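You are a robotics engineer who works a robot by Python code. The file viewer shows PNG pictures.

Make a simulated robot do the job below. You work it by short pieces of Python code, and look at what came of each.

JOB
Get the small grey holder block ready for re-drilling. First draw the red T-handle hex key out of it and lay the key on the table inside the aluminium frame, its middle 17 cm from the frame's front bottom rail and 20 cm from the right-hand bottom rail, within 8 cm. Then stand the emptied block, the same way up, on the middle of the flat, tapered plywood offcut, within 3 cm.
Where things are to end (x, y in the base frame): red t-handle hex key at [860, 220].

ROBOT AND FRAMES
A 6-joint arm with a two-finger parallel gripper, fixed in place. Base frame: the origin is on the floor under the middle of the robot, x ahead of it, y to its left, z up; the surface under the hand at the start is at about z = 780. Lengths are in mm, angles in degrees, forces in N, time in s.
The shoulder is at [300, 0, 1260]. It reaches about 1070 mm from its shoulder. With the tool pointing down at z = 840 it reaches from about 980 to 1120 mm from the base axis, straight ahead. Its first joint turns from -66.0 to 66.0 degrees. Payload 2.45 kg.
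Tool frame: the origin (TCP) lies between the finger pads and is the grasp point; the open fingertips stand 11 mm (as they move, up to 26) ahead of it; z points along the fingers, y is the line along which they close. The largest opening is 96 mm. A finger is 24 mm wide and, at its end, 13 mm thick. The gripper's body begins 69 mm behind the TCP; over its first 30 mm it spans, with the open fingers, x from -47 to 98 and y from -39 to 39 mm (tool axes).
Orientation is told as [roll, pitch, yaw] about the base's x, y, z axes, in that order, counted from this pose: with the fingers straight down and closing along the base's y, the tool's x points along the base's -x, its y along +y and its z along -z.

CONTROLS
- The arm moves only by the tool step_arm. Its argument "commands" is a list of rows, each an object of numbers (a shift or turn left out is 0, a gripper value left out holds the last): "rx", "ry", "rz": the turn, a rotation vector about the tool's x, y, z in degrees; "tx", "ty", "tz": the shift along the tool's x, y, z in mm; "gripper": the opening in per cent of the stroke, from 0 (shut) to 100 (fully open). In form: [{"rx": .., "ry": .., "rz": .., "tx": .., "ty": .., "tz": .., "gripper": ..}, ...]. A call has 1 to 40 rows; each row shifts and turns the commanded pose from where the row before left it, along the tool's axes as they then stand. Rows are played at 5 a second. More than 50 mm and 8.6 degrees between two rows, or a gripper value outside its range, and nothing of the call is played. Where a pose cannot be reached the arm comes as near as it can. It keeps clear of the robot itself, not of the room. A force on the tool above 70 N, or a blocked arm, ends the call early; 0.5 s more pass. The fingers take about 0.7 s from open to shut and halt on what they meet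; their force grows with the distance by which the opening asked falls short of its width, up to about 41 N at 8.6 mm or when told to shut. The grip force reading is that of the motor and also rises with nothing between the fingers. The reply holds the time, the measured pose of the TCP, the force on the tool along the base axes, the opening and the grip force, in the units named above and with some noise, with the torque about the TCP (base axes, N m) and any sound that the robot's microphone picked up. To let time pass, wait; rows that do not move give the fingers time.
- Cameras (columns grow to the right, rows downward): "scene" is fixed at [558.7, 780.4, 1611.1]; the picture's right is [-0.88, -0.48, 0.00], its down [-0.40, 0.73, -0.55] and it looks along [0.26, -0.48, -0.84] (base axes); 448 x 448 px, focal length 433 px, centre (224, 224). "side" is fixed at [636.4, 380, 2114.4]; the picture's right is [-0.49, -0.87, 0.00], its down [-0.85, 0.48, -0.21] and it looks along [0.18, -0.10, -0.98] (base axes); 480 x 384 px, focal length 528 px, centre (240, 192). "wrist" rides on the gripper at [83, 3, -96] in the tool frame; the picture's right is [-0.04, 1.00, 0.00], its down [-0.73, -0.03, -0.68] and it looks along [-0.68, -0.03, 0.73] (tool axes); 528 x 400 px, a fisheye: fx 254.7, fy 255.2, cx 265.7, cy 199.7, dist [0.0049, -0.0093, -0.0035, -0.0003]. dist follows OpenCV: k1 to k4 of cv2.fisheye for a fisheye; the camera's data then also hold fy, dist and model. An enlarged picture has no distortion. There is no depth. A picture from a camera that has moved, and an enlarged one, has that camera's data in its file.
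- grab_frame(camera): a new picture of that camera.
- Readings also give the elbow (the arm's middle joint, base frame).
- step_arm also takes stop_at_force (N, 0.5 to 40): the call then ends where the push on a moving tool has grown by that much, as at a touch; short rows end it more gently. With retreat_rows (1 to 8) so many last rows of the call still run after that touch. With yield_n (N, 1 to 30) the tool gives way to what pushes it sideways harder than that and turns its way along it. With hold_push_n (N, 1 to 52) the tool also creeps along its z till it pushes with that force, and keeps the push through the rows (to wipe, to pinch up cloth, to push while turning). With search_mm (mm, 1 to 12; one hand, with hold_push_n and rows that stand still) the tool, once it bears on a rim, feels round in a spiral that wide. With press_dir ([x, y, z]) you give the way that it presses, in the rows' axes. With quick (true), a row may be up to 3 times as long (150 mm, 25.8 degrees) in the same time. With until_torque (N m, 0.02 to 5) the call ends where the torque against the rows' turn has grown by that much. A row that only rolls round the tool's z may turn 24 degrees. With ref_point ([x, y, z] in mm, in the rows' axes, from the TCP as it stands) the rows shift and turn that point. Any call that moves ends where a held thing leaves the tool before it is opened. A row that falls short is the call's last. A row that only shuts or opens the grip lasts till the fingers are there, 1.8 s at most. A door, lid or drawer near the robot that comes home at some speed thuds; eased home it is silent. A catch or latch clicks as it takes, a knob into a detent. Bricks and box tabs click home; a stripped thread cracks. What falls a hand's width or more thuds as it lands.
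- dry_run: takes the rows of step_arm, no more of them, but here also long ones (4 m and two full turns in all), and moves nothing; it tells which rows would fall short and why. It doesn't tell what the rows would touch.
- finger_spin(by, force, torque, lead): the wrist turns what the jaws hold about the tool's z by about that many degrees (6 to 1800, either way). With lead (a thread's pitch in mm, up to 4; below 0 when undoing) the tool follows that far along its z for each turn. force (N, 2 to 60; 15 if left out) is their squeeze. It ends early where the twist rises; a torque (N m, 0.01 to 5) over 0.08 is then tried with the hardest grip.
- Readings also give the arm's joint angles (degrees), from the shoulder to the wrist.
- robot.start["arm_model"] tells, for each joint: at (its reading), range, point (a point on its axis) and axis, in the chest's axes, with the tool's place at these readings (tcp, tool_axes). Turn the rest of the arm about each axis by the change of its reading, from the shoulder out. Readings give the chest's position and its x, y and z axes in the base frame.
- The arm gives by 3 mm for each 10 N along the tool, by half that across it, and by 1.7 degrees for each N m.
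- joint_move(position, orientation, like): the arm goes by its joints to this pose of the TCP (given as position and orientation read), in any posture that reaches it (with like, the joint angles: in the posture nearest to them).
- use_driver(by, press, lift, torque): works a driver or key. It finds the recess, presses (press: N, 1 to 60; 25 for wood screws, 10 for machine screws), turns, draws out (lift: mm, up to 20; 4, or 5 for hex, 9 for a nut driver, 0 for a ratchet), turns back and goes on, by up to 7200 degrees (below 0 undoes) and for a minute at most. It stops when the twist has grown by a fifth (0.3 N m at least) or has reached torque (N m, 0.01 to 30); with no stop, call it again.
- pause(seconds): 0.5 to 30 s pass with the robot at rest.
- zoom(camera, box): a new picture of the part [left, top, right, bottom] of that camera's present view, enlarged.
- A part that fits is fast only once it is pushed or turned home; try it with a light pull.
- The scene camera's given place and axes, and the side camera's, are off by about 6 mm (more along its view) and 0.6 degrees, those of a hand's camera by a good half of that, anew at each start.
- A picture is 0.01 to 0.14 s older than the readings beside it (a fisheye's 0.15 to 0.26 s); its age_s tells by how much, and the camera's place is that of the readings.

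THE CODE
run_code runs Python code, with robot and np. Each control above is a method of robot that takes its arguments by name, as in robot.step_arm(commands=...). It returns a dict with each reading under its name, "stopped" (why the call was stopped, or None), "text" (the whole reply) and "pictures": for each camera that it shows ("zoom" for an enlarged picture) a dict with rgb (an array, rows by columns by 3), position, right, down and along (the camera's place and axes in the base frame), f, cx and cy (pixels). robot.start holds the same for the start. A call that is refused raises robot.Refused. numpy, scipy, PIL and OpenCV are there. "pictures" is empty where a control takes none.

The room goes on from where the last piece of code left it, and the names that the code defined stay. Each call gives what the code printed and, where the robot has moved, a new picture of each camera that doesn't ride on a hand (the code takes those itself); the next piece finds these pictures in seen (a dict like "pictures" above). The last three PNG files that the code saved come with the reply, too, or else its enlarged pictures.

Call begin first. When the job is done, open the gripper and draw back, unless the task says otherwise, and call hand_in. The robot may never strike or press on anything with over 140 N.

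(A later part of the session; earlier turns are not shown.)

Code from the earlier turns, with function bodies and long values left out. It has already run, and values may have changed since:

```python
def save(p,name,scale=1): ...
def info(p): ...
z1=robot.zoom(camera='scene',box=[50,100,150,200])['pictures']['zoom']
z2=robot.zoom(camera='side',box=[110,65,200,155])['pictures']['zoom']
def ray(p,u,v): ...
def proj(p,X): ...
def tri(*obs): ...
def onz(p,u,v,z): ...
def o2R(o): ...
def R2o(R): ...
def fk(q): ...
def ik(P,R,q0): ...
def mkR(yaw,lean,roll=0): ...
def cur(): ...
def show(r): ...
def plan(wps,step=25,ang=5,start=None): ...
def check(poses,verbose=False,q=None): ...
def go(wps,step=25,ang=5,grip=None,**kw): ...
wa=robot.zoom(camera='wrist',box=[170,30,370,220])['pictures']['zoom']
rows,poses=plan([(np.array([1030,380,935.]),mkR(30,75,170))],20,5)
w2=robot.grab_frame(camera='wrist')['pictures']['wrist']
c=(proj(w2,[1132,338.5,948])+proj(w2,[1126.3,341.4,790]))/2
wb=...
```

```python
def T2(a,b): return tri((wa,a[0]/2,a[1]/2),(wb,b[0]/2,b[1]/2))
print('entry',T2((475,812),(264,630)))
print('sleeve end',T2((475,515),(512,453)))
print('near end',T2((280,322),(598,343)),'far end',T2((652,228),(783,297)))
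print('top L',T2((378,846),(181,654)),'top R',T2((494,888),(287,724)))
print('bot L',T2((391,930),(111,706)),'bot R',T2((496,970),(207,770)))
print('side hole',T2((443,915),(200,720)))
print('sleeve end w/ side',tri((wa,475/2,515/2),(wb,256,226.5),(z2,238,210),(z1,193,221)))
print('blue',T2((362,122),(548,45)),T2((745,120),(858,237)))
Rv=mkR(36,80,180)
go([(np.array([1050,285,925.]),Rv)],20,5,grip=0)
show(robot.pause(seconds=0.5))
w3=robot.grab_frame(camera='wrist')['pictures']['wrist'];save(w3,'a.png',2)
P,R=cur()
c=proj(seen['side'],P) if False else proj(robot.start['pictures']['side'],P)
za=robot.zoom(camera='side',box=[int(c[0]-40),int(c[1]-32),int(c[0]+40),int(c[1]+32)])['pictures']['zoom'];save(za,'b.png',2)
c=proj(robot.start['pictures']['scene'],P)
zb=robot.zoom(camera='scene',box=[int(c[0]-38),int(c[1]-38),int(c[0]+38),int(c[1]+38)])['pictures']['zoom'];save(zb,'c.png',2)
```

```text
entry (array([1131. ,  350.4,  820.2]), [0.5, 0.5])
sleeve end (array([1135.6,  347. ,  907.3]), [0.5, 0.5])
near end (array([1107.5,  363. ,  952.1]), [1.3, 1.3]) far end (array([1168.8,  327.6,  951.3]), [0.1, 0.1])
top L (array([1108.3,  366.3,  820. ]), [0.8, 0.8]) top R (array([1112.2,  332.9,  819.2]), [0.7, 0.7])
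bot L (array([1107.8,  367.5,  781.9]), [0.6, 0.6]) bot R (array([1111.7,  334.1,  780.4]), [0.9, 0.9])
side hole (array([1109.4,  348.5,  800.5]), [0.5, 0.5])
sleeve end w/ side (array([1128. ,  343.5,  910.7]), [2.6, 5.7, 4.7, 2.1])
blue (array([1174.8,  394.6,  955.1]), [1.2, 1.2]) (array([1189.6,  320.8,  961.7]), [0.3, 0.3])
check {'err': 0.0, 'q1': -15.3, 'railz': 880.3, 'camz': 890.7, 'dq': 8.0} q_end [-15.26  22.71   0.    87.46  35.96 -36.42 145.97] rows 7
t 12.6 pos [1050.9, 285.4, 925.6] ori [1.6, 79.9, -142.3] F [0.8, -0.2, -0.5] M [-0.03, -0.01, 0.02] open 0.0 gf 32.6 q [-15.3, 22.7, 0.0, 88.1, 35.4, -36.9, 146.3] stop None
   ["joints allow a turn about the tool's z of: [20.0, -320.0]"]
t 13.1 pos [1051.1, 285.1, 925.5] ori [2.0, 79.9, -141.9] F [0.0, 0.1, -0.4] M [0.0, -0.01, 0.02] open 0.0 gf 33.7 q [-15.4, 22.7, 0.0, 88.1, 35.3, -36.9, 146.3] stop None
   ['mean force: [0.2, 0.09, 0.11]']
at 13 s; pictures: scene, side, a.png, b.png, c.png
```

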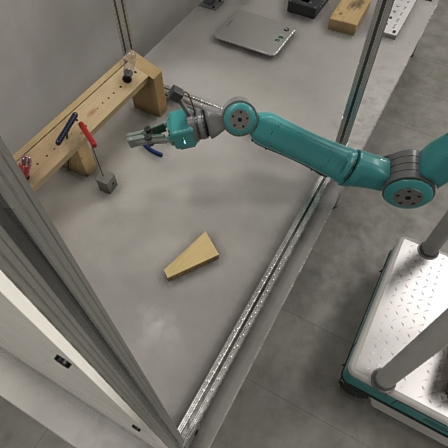

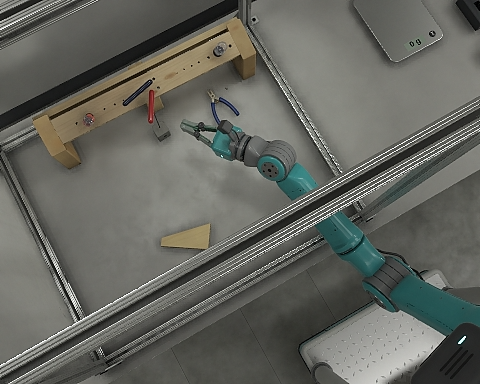

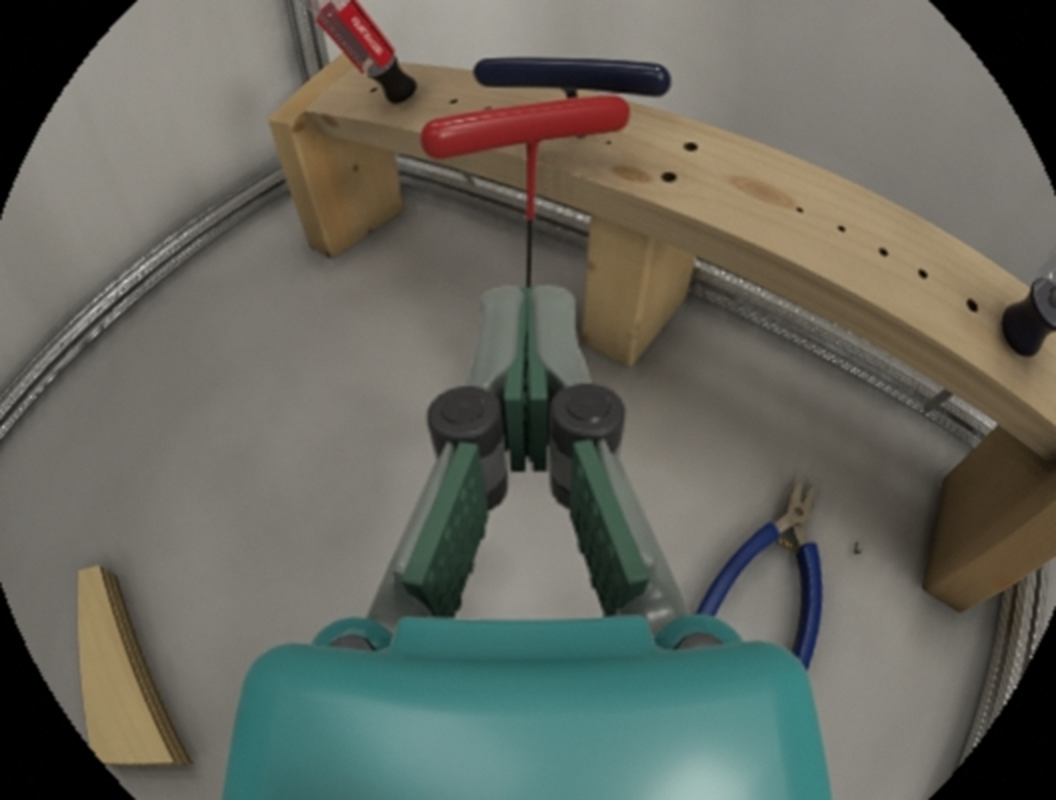

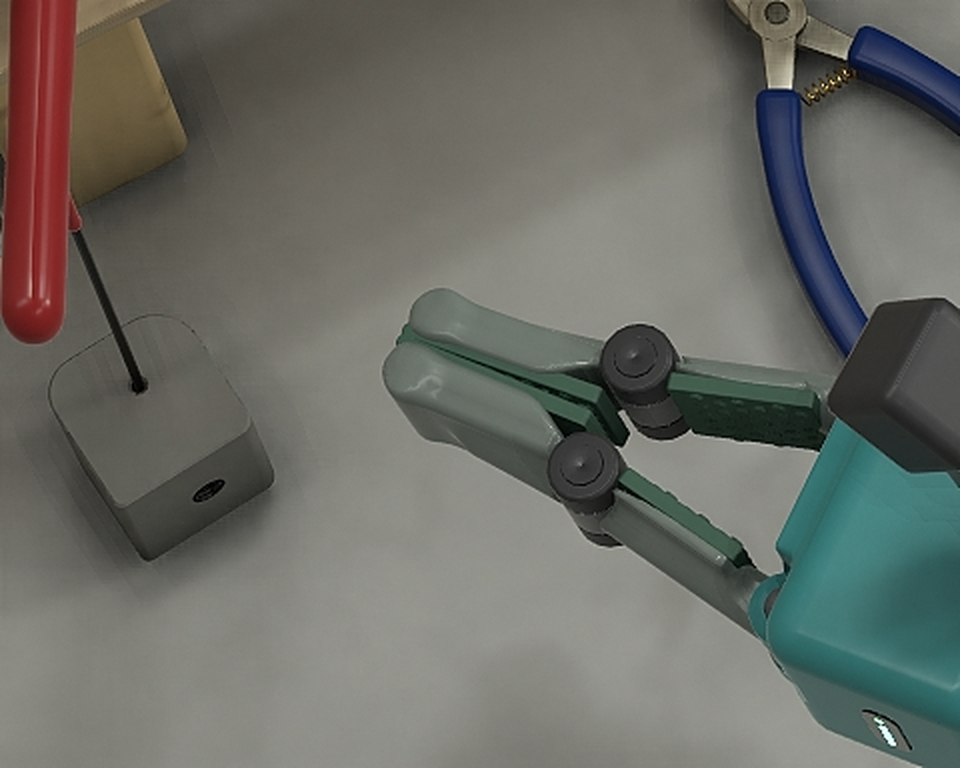

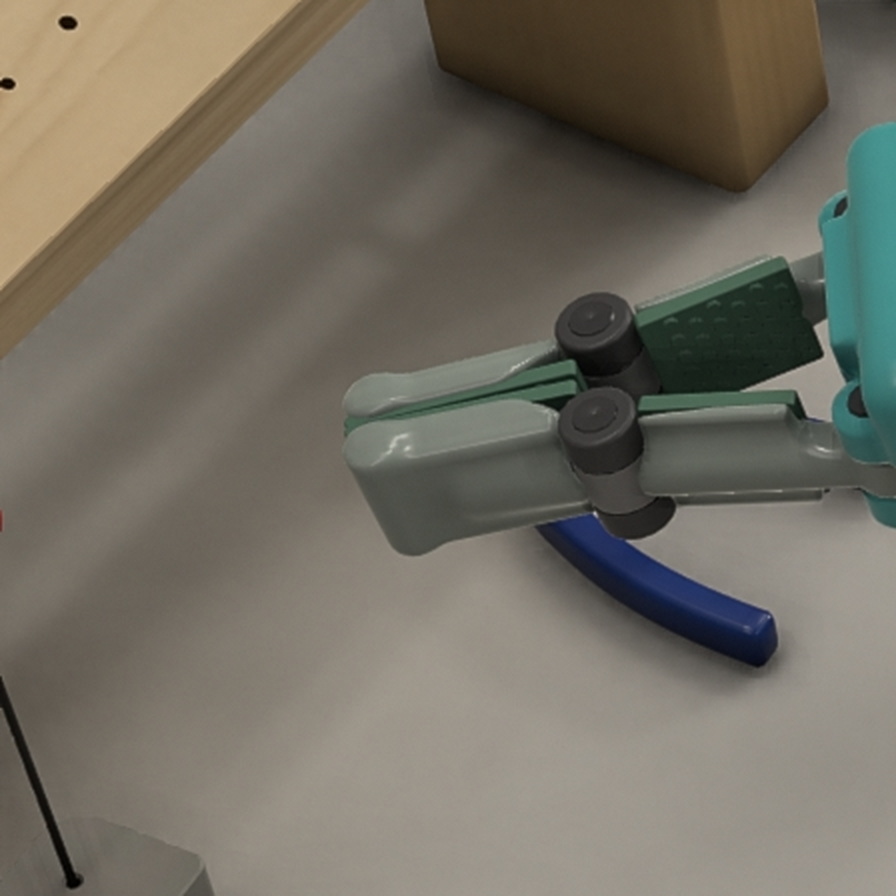

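```python
P,R=cur()
X,e=tri((za,403/2,336/2),(zb,345/2,425/2));print('tip top',X,e,'tool',R.T@(X-P))
X2,e=tri((za,598/2,394/2),(zb,575/2,370/2));print('pad rear',X2,e,'tool',R.T@(X2-P))
K1,e=tri((za,583/2,466/2),(zb,597/2,412/2));K2,e2=tri((za,634/2,354/2),(zb,590/2,317/2));print('knuckles',R.T@(K1-P),R.T@(K2-P),e,e2)
exp=P+R@np.array([11,0,26.]);print('offset fixed->true',exp-X)
print('wrist proj of tip',proj(w3,exp)*2, 'seen (528,288)')
for nm,(u,v) in dict(tip=(528,288),kl=(462,406),kr=(588,403),padrear=(528,455)).items():
    o,d=ray(w3,u/2,v/2);o=R.T@(o-P);d=R.T@d
    print(nm,[o+d*(x-o[0])/d[0] for x in (11,17)])
wc=robot.zoom(camera='wrist',box=[200,35,330,165])['pictures']['zoom'];save(wc,'a.png',2)
print(proj(wc,[1135.6,347,907.3])*2)
```

```text
tip top [1066.1  294.9  933.7] [0.4, 0.4] tool [11.2   0.98 16.18]
pad rear [1034.1  267.5  939.2] [0.5, 0.5] tool [  9.24   4.28 -26.13]
knuckles [ 12.8  -11.26 -31.2 ] [ 12.38  13.53 -30.39] [0.3, 0.3] [0.4, 0.4]
offset fixed->true [ 7.21  6.46 -1.93]
wrist proj of tip [531.98 287.65] seen (528,288)
tip [array([11.  , -1.09, 25.9 ]), array([17.  , -0.77, 15.63])]
kl [array([ 11.  , -14.58, -20.91]), array([ 17.  , -13.13, -27.27])]
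kr [array([ 11.  ,  11.51, -21.12]), array([ 17.  ,  10.79, -27.46])]
padrear [array([ 11.  ,  -0.77, -34.73]), array([ 17.  ,  -0.47, -39.94])]
[536.29 654.1 ]
at 13 s; pictures: a.png
```

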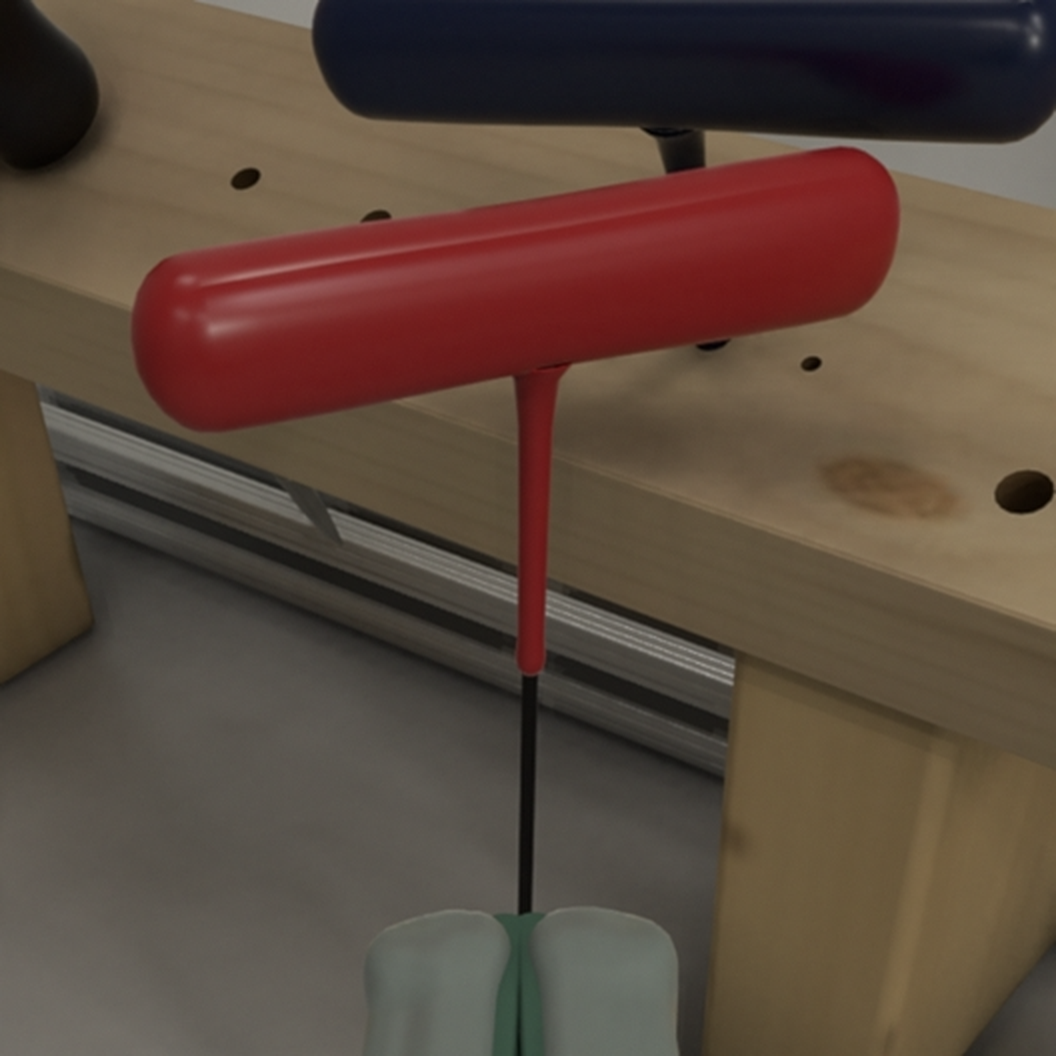

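```python
OFF=np.array([7.2,6.5,-1.9])
ent=np.array([1132,349.3,819.]);hc=np.array([1138.6,345.2,950.])
u=(hc-ent)/np.linalg.norm(hc-ent)
G=ent+u*(920-ent[2])/u[2]
def graspR(yaw,a):
    h=np.array([np.cos(np.radians(yaw)),np.sin(np.radians(yaw)),0]);h-=u*(h@u);h/=np.linalg.norm(h)
    a=np.radians(a);z=h*np.sin(a)-u*np.cos(a);x=u*np.sin(a)+h*np.cos(a)
    return np.c_[x,np.cross(z,x),z]
Rg=graspR(39,80);print(G,Rg)
go([(G-Rg[:,2]*40,Rg)],10,3,grip=22)
show(robot.pause(seconds=0.5))
def looks(names=('a.png','b.png','c.png'),wbox=[200,50,330,180],h=32,off=20):
    P,R=cur();X=P+R[:,2]*off-OFF
    wz=robot.zoom(camera='wrist',box=wbox)['pictures']['zoom'];save(wz,names[0],2)
    c=proj(robot.start['pictures']['side'],X)
    a=robot.zoom(camera='side',box=[int(c[0]-h*1.25),int(c[1]-h),int(c[0]-h*1.25)+int(h*2.5),int(c[1]-h)+2*h])['pictures']['zoom'];save(a,names[1],2)
    c=proj(robot.start['pictures']['scene'],X);k=int(h*1.25)
    b=robot.zoom(camera='scene',box=[int(c[0]-k),int(c[1]-k),int(c[0]-k)+2*k,int(c[1]-k)+2*k])['pictures']['zoom'];save(b,names[2],2)
    return wz,a,b
wz,za,zb=looks()
```

```text
[1137.09  346.14  920.  ] [[ 0.18  0.63  0.76]
 [ 0.08 -0.78  0.63]
 [ 0.98 -0.06 -0.19]]
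check {'err': 0.0, 'q1': -15.3, 'railz': 880.7, 'camz': 891.7, 'dq': 2.7} q_end [-15.9   32.38   0.    72.79  43.18 -35.24 140.97] rows 7
t 14.8 pos [1105.0, 321.3, 928.4] ori [-15.7, 78.6, -156.4] F [-0.2, 0.3, 0.3] M [-0.01, -0.03, -0.01] open 20.7 gf 0.2 q [-16.0, 32.1, 0.0, 73.7, 42.8, -35.5, 141.4] stop None
   ["joints allow a turn about the tool's z of: [30.0, -310.0]"]
t 15.3 pos [1104.7, 321.2, 928.1] ori [-15.7, 78.6, -156.3] F [0.5, -0.7, 0.6] M [-0.01, -0.04, 0.0] open 20.7 gf 0.0 q [-16.0, 32.1, 0.0, 73.7, 42.7, -35.5, 141.4] stop None
   ['mean force: [0.02, -0.12, 0.18]']
at 15 s; pictures: scene, side, a.png, b.png, c.png
```

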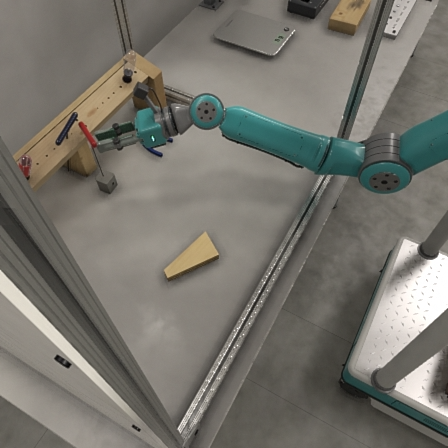

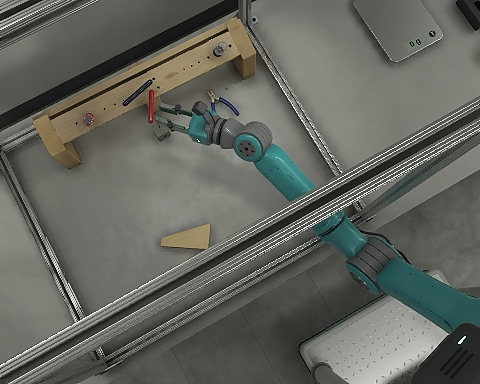

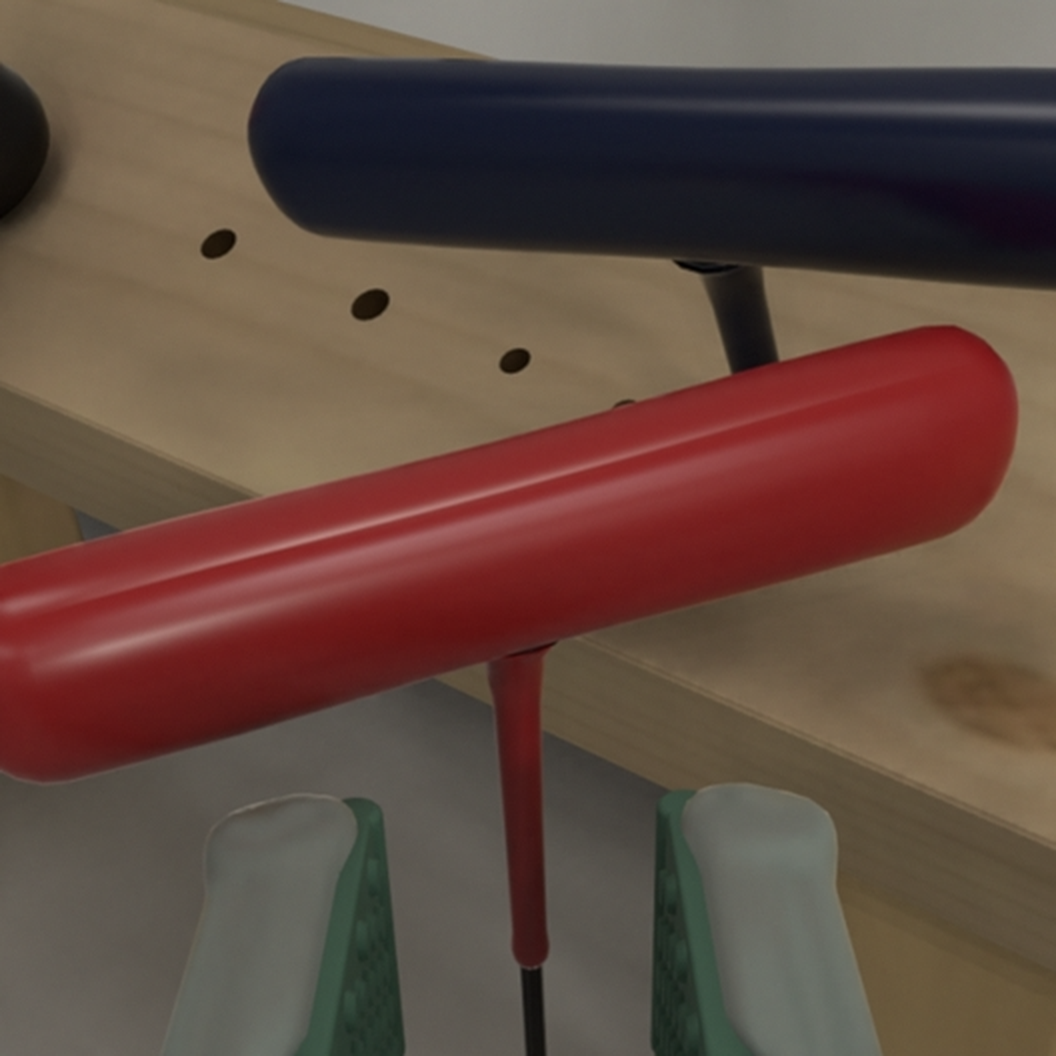

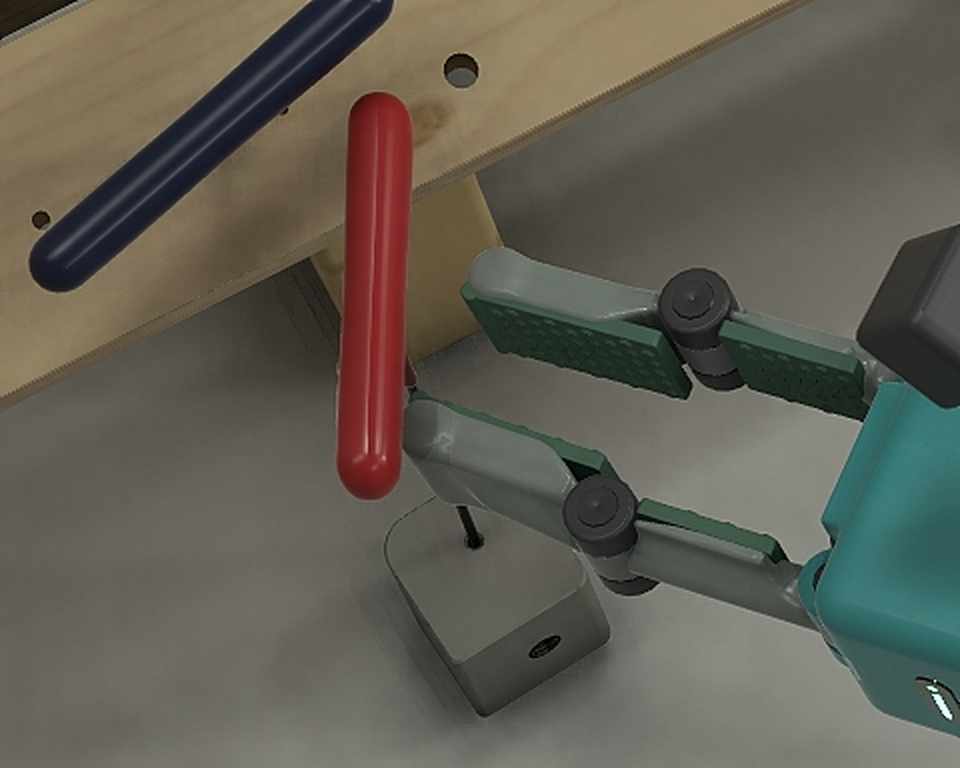

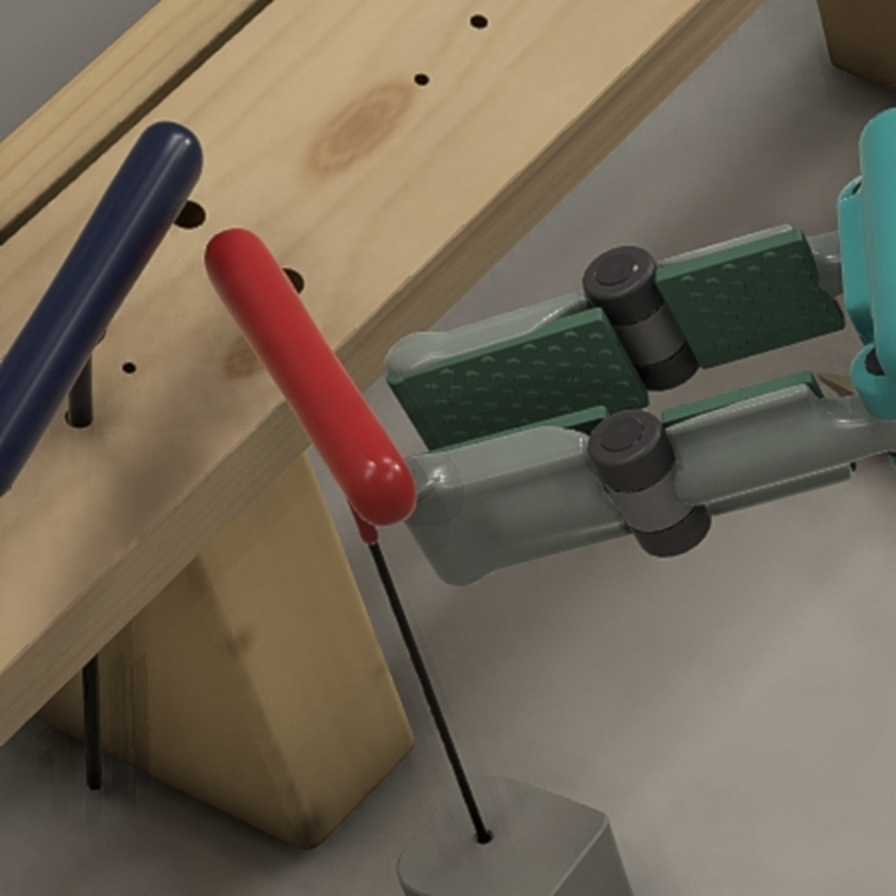

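```python
P,R=cur()
X,e=tri((wa,475/2,515/2),(wb,256,226.5),(wc,265,336),(wz,531/2,962/2));print('sleeve end',X,e,R.T@(X-P))
X,e=tri((wa,476/2,330/2),(wc,542/2,368/2),(wz,522/2,652/2));print('sleeve top',X,e,R.T@(X-P))
tipR,e=tri((za,464/2,291/2),(zb,390/2,380/2));print('right tip',R.T@(tipR+OFF-P),e)
sl,e=tri((za,411/2,386/2),(zb,371/2,541/2));print('sleeve end fixed',R.T@(sl+OFF-P),e)
for nm,(uu,vv) in dict(L=(380,803),Rr=(660,797)).items():
    o,d=ray(wz,uu/2,vv/2);o=R.T@(o-P);d=R.T@d;print(nm,o+d*(11-o[0])/d[0])
```

```text
sleeve end [1134.6  346.8  906.9] [1.4, 0.5, 1.3, 0.6] [-13.34   0.13  42.67]
sleeve top [1133.6  342.8  944.2] [1.2, 1.0, 0.4] [22.73  0.6  32.31]
right tip [ 9.77 14.13 28.5 ] [0.4, 0.4]
sleeve end fixed [-16.59   1.7   44.39] [0.7, 0.7]
L [ 11.   -11.08  30.  ]
Rr [11.   11.59 29.4 ]
at 15 s; pictures: none, as the robot has not moved
```

```python
show(robot.step_arm(commands=[dict(tz=4.6)]*5,stop_at_force=3))
show(robot.pause(seconds=0.5))
wz,za,zb=looks(wbox=[200,80,330,210])
```

```text
t 16.8 pos [1123.8, 335.5, 922.9] ori [-15.7, 78.6, -156.4] F [0.5, 1.1, 0.1] M [0.0, -0.01, -0.01] open 20.7 gf 0.0 q [-16.7, 35.1, 0.0, 68.0, 44.6, -33.0, 139.0] stop None
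   ["joints allow a turn about the tool's z of: [30.0, -310.0]"]
t 17.3 pos [1123.8, 335.3, 922.9] ori [-15.7, 78.6, -156.3] F [-0.5, -0.3, -0.8] M [-0.01, 0.02, -0.02] open 20.7 gf 0.1 q [-16.7, 35.1, 0.0, 68.0, 44.5, -33.0, 139.0] stop None
   ['mean force: [0.02, 0.13, 0.16]']
at 17 s; pictures: scene, side, a.png, b.png, c.png
```

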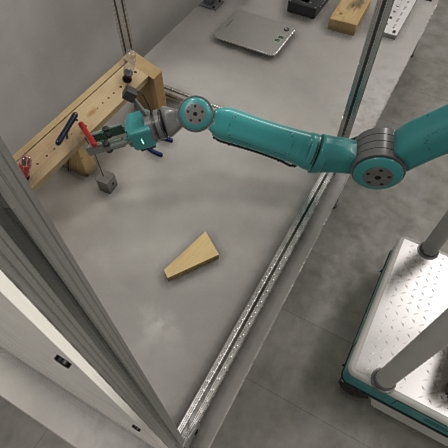

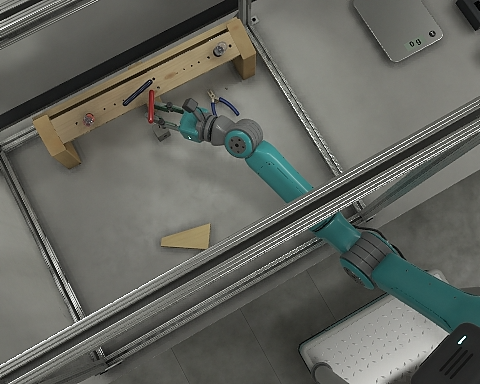

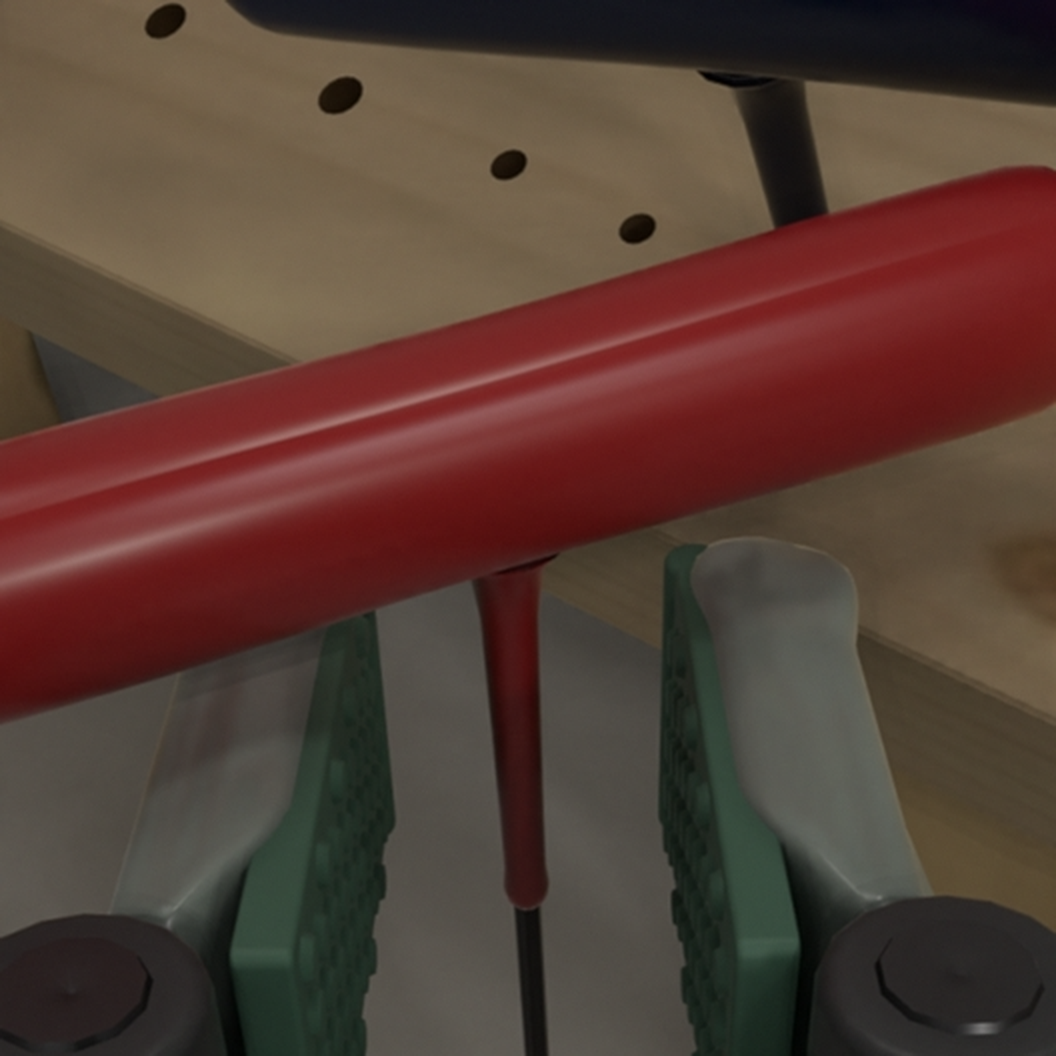

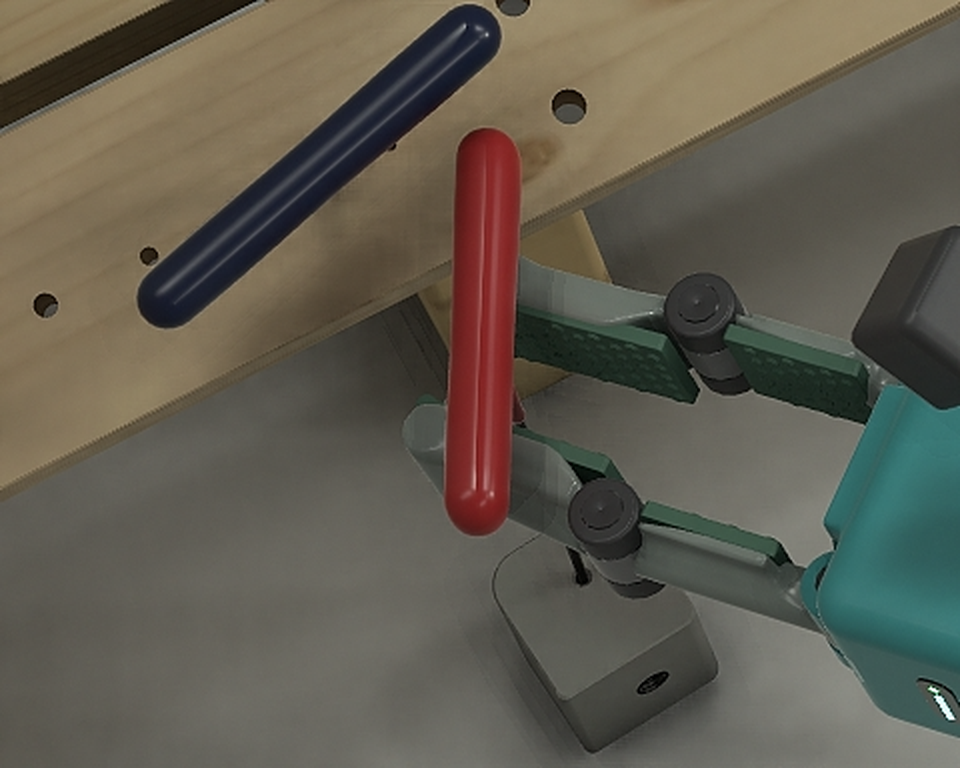

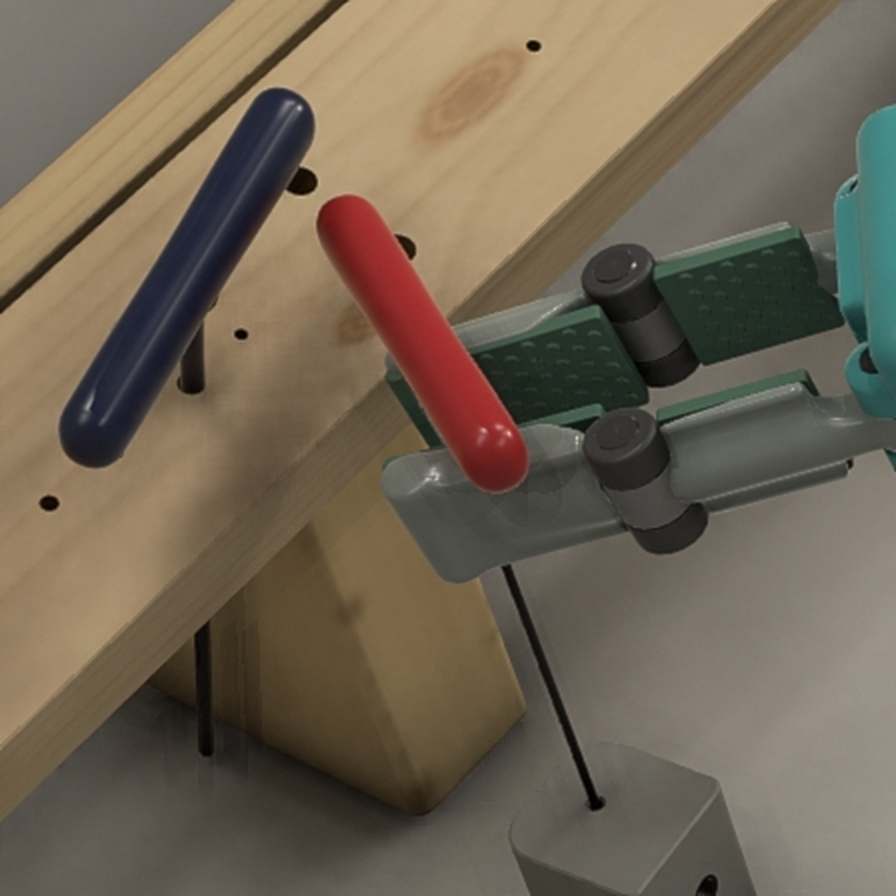

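```python
show(robot.step_arm(commands=[dict(tz=-1.5,gripper=17),dict(gripper=13),dict(gripper=9),dict(gripper=5),dict(gripper=0),{},{},{}]))
show(robot.pause(seconds=0.7))
wz,za,zb=looks(wbox=[180,80,350,250],h=40)
```

```text
t 24.0 pos [1122.7, 335.5, 923.2] ori [-15.2, 78.5, -156.0] F [0.7, 0.0, 0.5] M [-0.04, -0.02, 0.01] open 3.0 gf 5.3 q [-16.7, 34.9, 0.0, 68.3, 44.3, -33.2, 139.2] stop None
   ['mean force: [0.05, -0.23, 0.12]', "joints allow a turn about the tool's z of: [30.0, -310.0]"]
t 24.7 pos [1122.7, 335.5, 923.2] ori [-15.2, 78.5, -156.0] F [0.0, -0.1, 0.3] M [-0.02, -0.03, 0.01] open 3.0 gf 5.2 q [-16.7, 34.9, 0.0, 68.3, 44.3, -33.2, 139.2] stop None
   ['mean force: [0.18, -0.25, 0.1]']
at 25 s; pictures: scene, side, a.png, b.png, c.png
```

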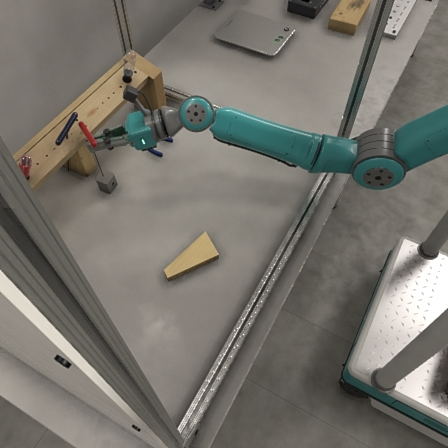

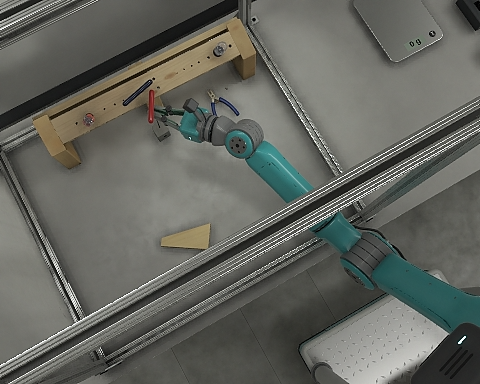

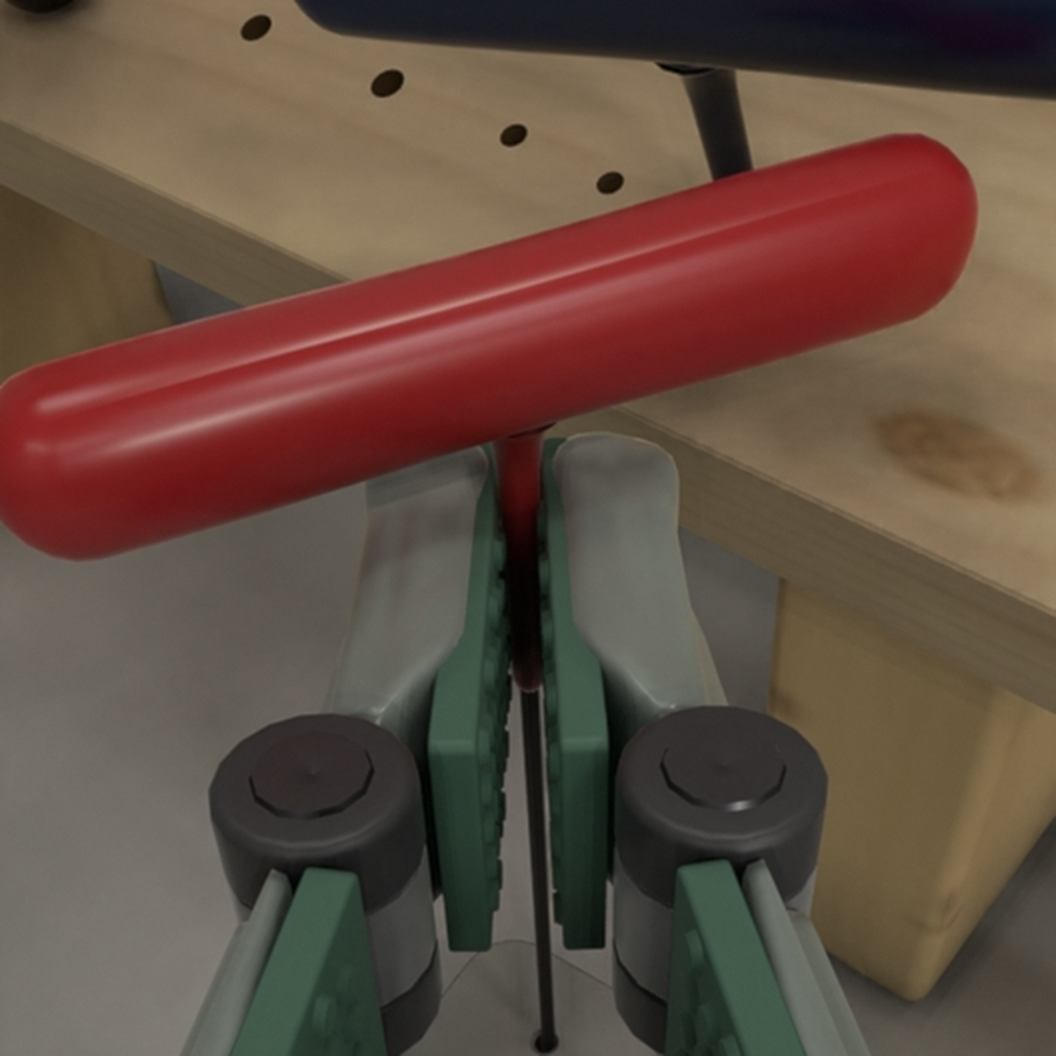

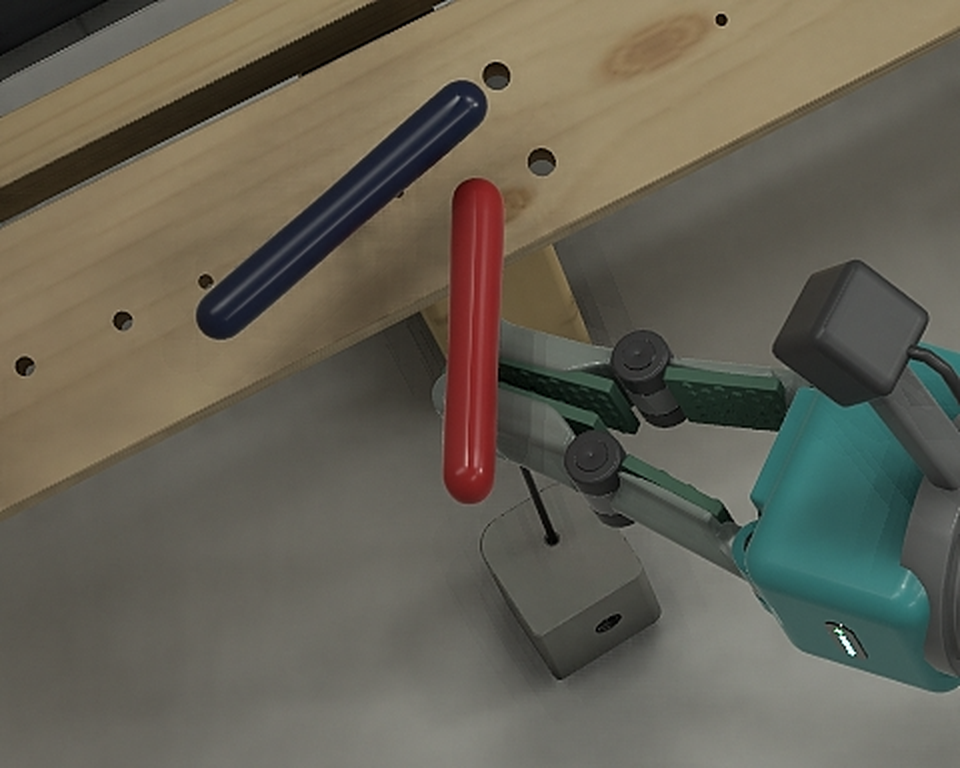

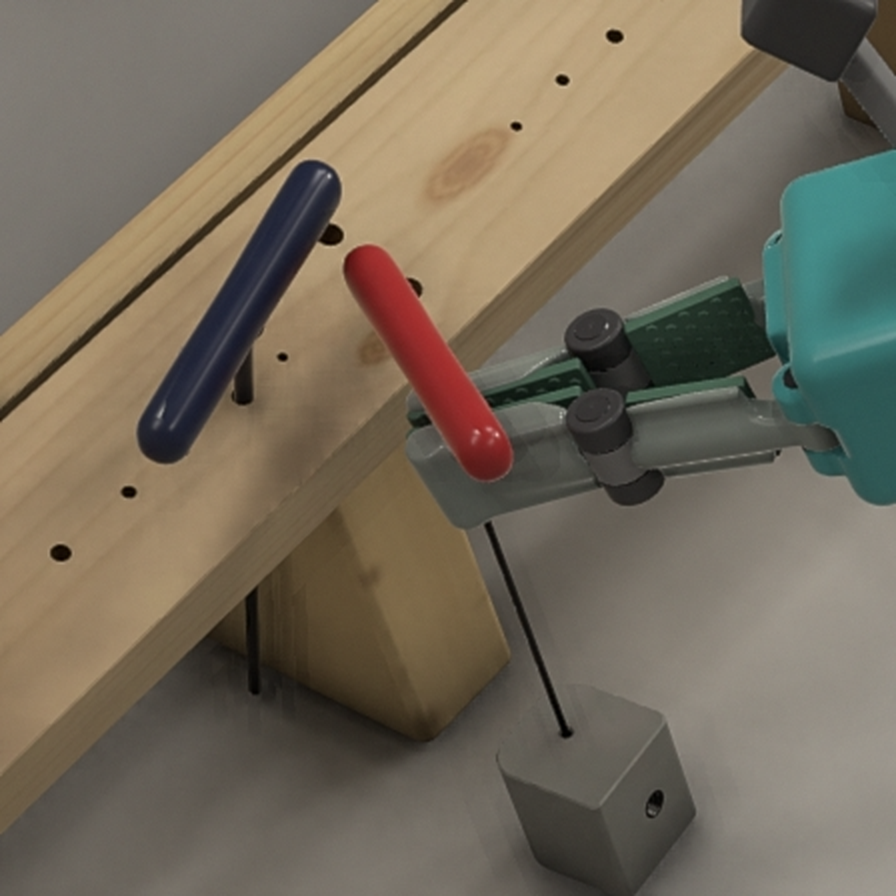

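```python
r=show(robot.step_arm(commands=[dict(gripper=0),dict(gripper=0),dict(gripper=0),dict(gripper=0)]))
r=show(robot.pause(seconds=1))
```

```text
t 25.6 pos [1122.7, 335.5, 923.2] ori [-15.2, 78.5, -156.0] F [1.3, -0.2, 0.5] M [-0.02, -0.04, 0.01] open 3.0 gf 5.2 q [-16.7, 34.9, 0.0, 68.3, 44.3, -33.2, 139.2] stop None
   ['mean force: [0.24, -0.29, 0.04]', "joints allow a turn about the tool's z of: [30.0, -310.0]"]
t 26.6 pos [1122.7, 335.5, 923.2] ori [-15.2, 78.5, -156.0] F [0.6, -0.7, 0.7] M [-0.03, -0.03, 0.03] open 3.0 gf 5.0 q [-16.7, 34.9, 0.0, 68.3, 44.3, -33.2, 139.2] stop None
   ['mean force: [0.14, -0.04, 0.01]']
at 27 s; pictures: scene, side
```

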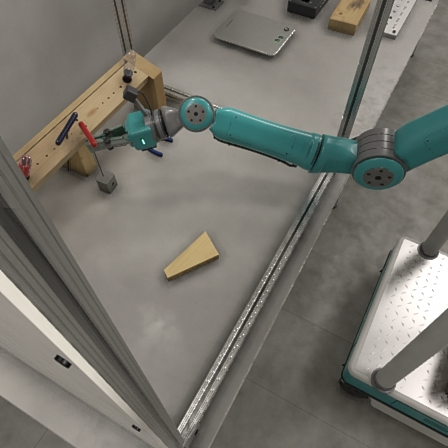

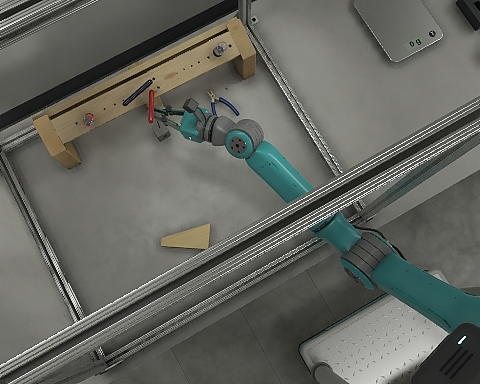

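```python
r=show(robot.step_arm(commands=[dict(gripper=14),{},{}]))
r=show(robot.step_arm(commands=[dict(gripper=0),{},{},{}]))
r=show(robot.pause(seconds=1))
wz,za,zb=looks(wbox=[180,80,350,250],h=40)
```

```text
t 27.8 pos [1122.9, 335.4, 923.5] ori [-17.8, 78.4, -158.3] F [-0.3, -0.8, 0.1] M [0.03, -0.02, 0.01] open 12.8 gf 0.1 q [-16.6, 34.9, 0.0, 68.3, 44.5, -33.3, 139.5] stop None
   ['mean force: [0.14, -0.1, 0.06]', "joints allow a turn about the tool's z of: [30.0, -310.0]"]
t 29.4 pos [1123.1, 334.4, 922.9] ori [-17.0, 78.2, -157.6] F [0.6, -0.8, 0.0] M [-0.09, -0.05, -0.04] open 3.4 gf 37.5 q [-16.6, 35.0, 0.0, 68.3, 44.3, -33.4, 139.5] stop None
   ['mean force: [0.07, -0.08, -0.08]', "joints allow a turn about the tool's z of: [30.0, -310.0]"]
t 30.4 pos [1123.1, 334.4, 922.8] ori [-17.0, 78.2, -157.7] F [0.0, 0.6, 0.1] M [-0.08, -0.08, 0.02] open 3.4 gf 37.3 q [-16.6, 35.0, 0.0, 68.3, 44.3, -33.4, 139.5] stop None
   ['mean force: [0.18, -0.33, 0.16]']
at 30 s; pictures: scene, side, a.png, b.png, c.png
```

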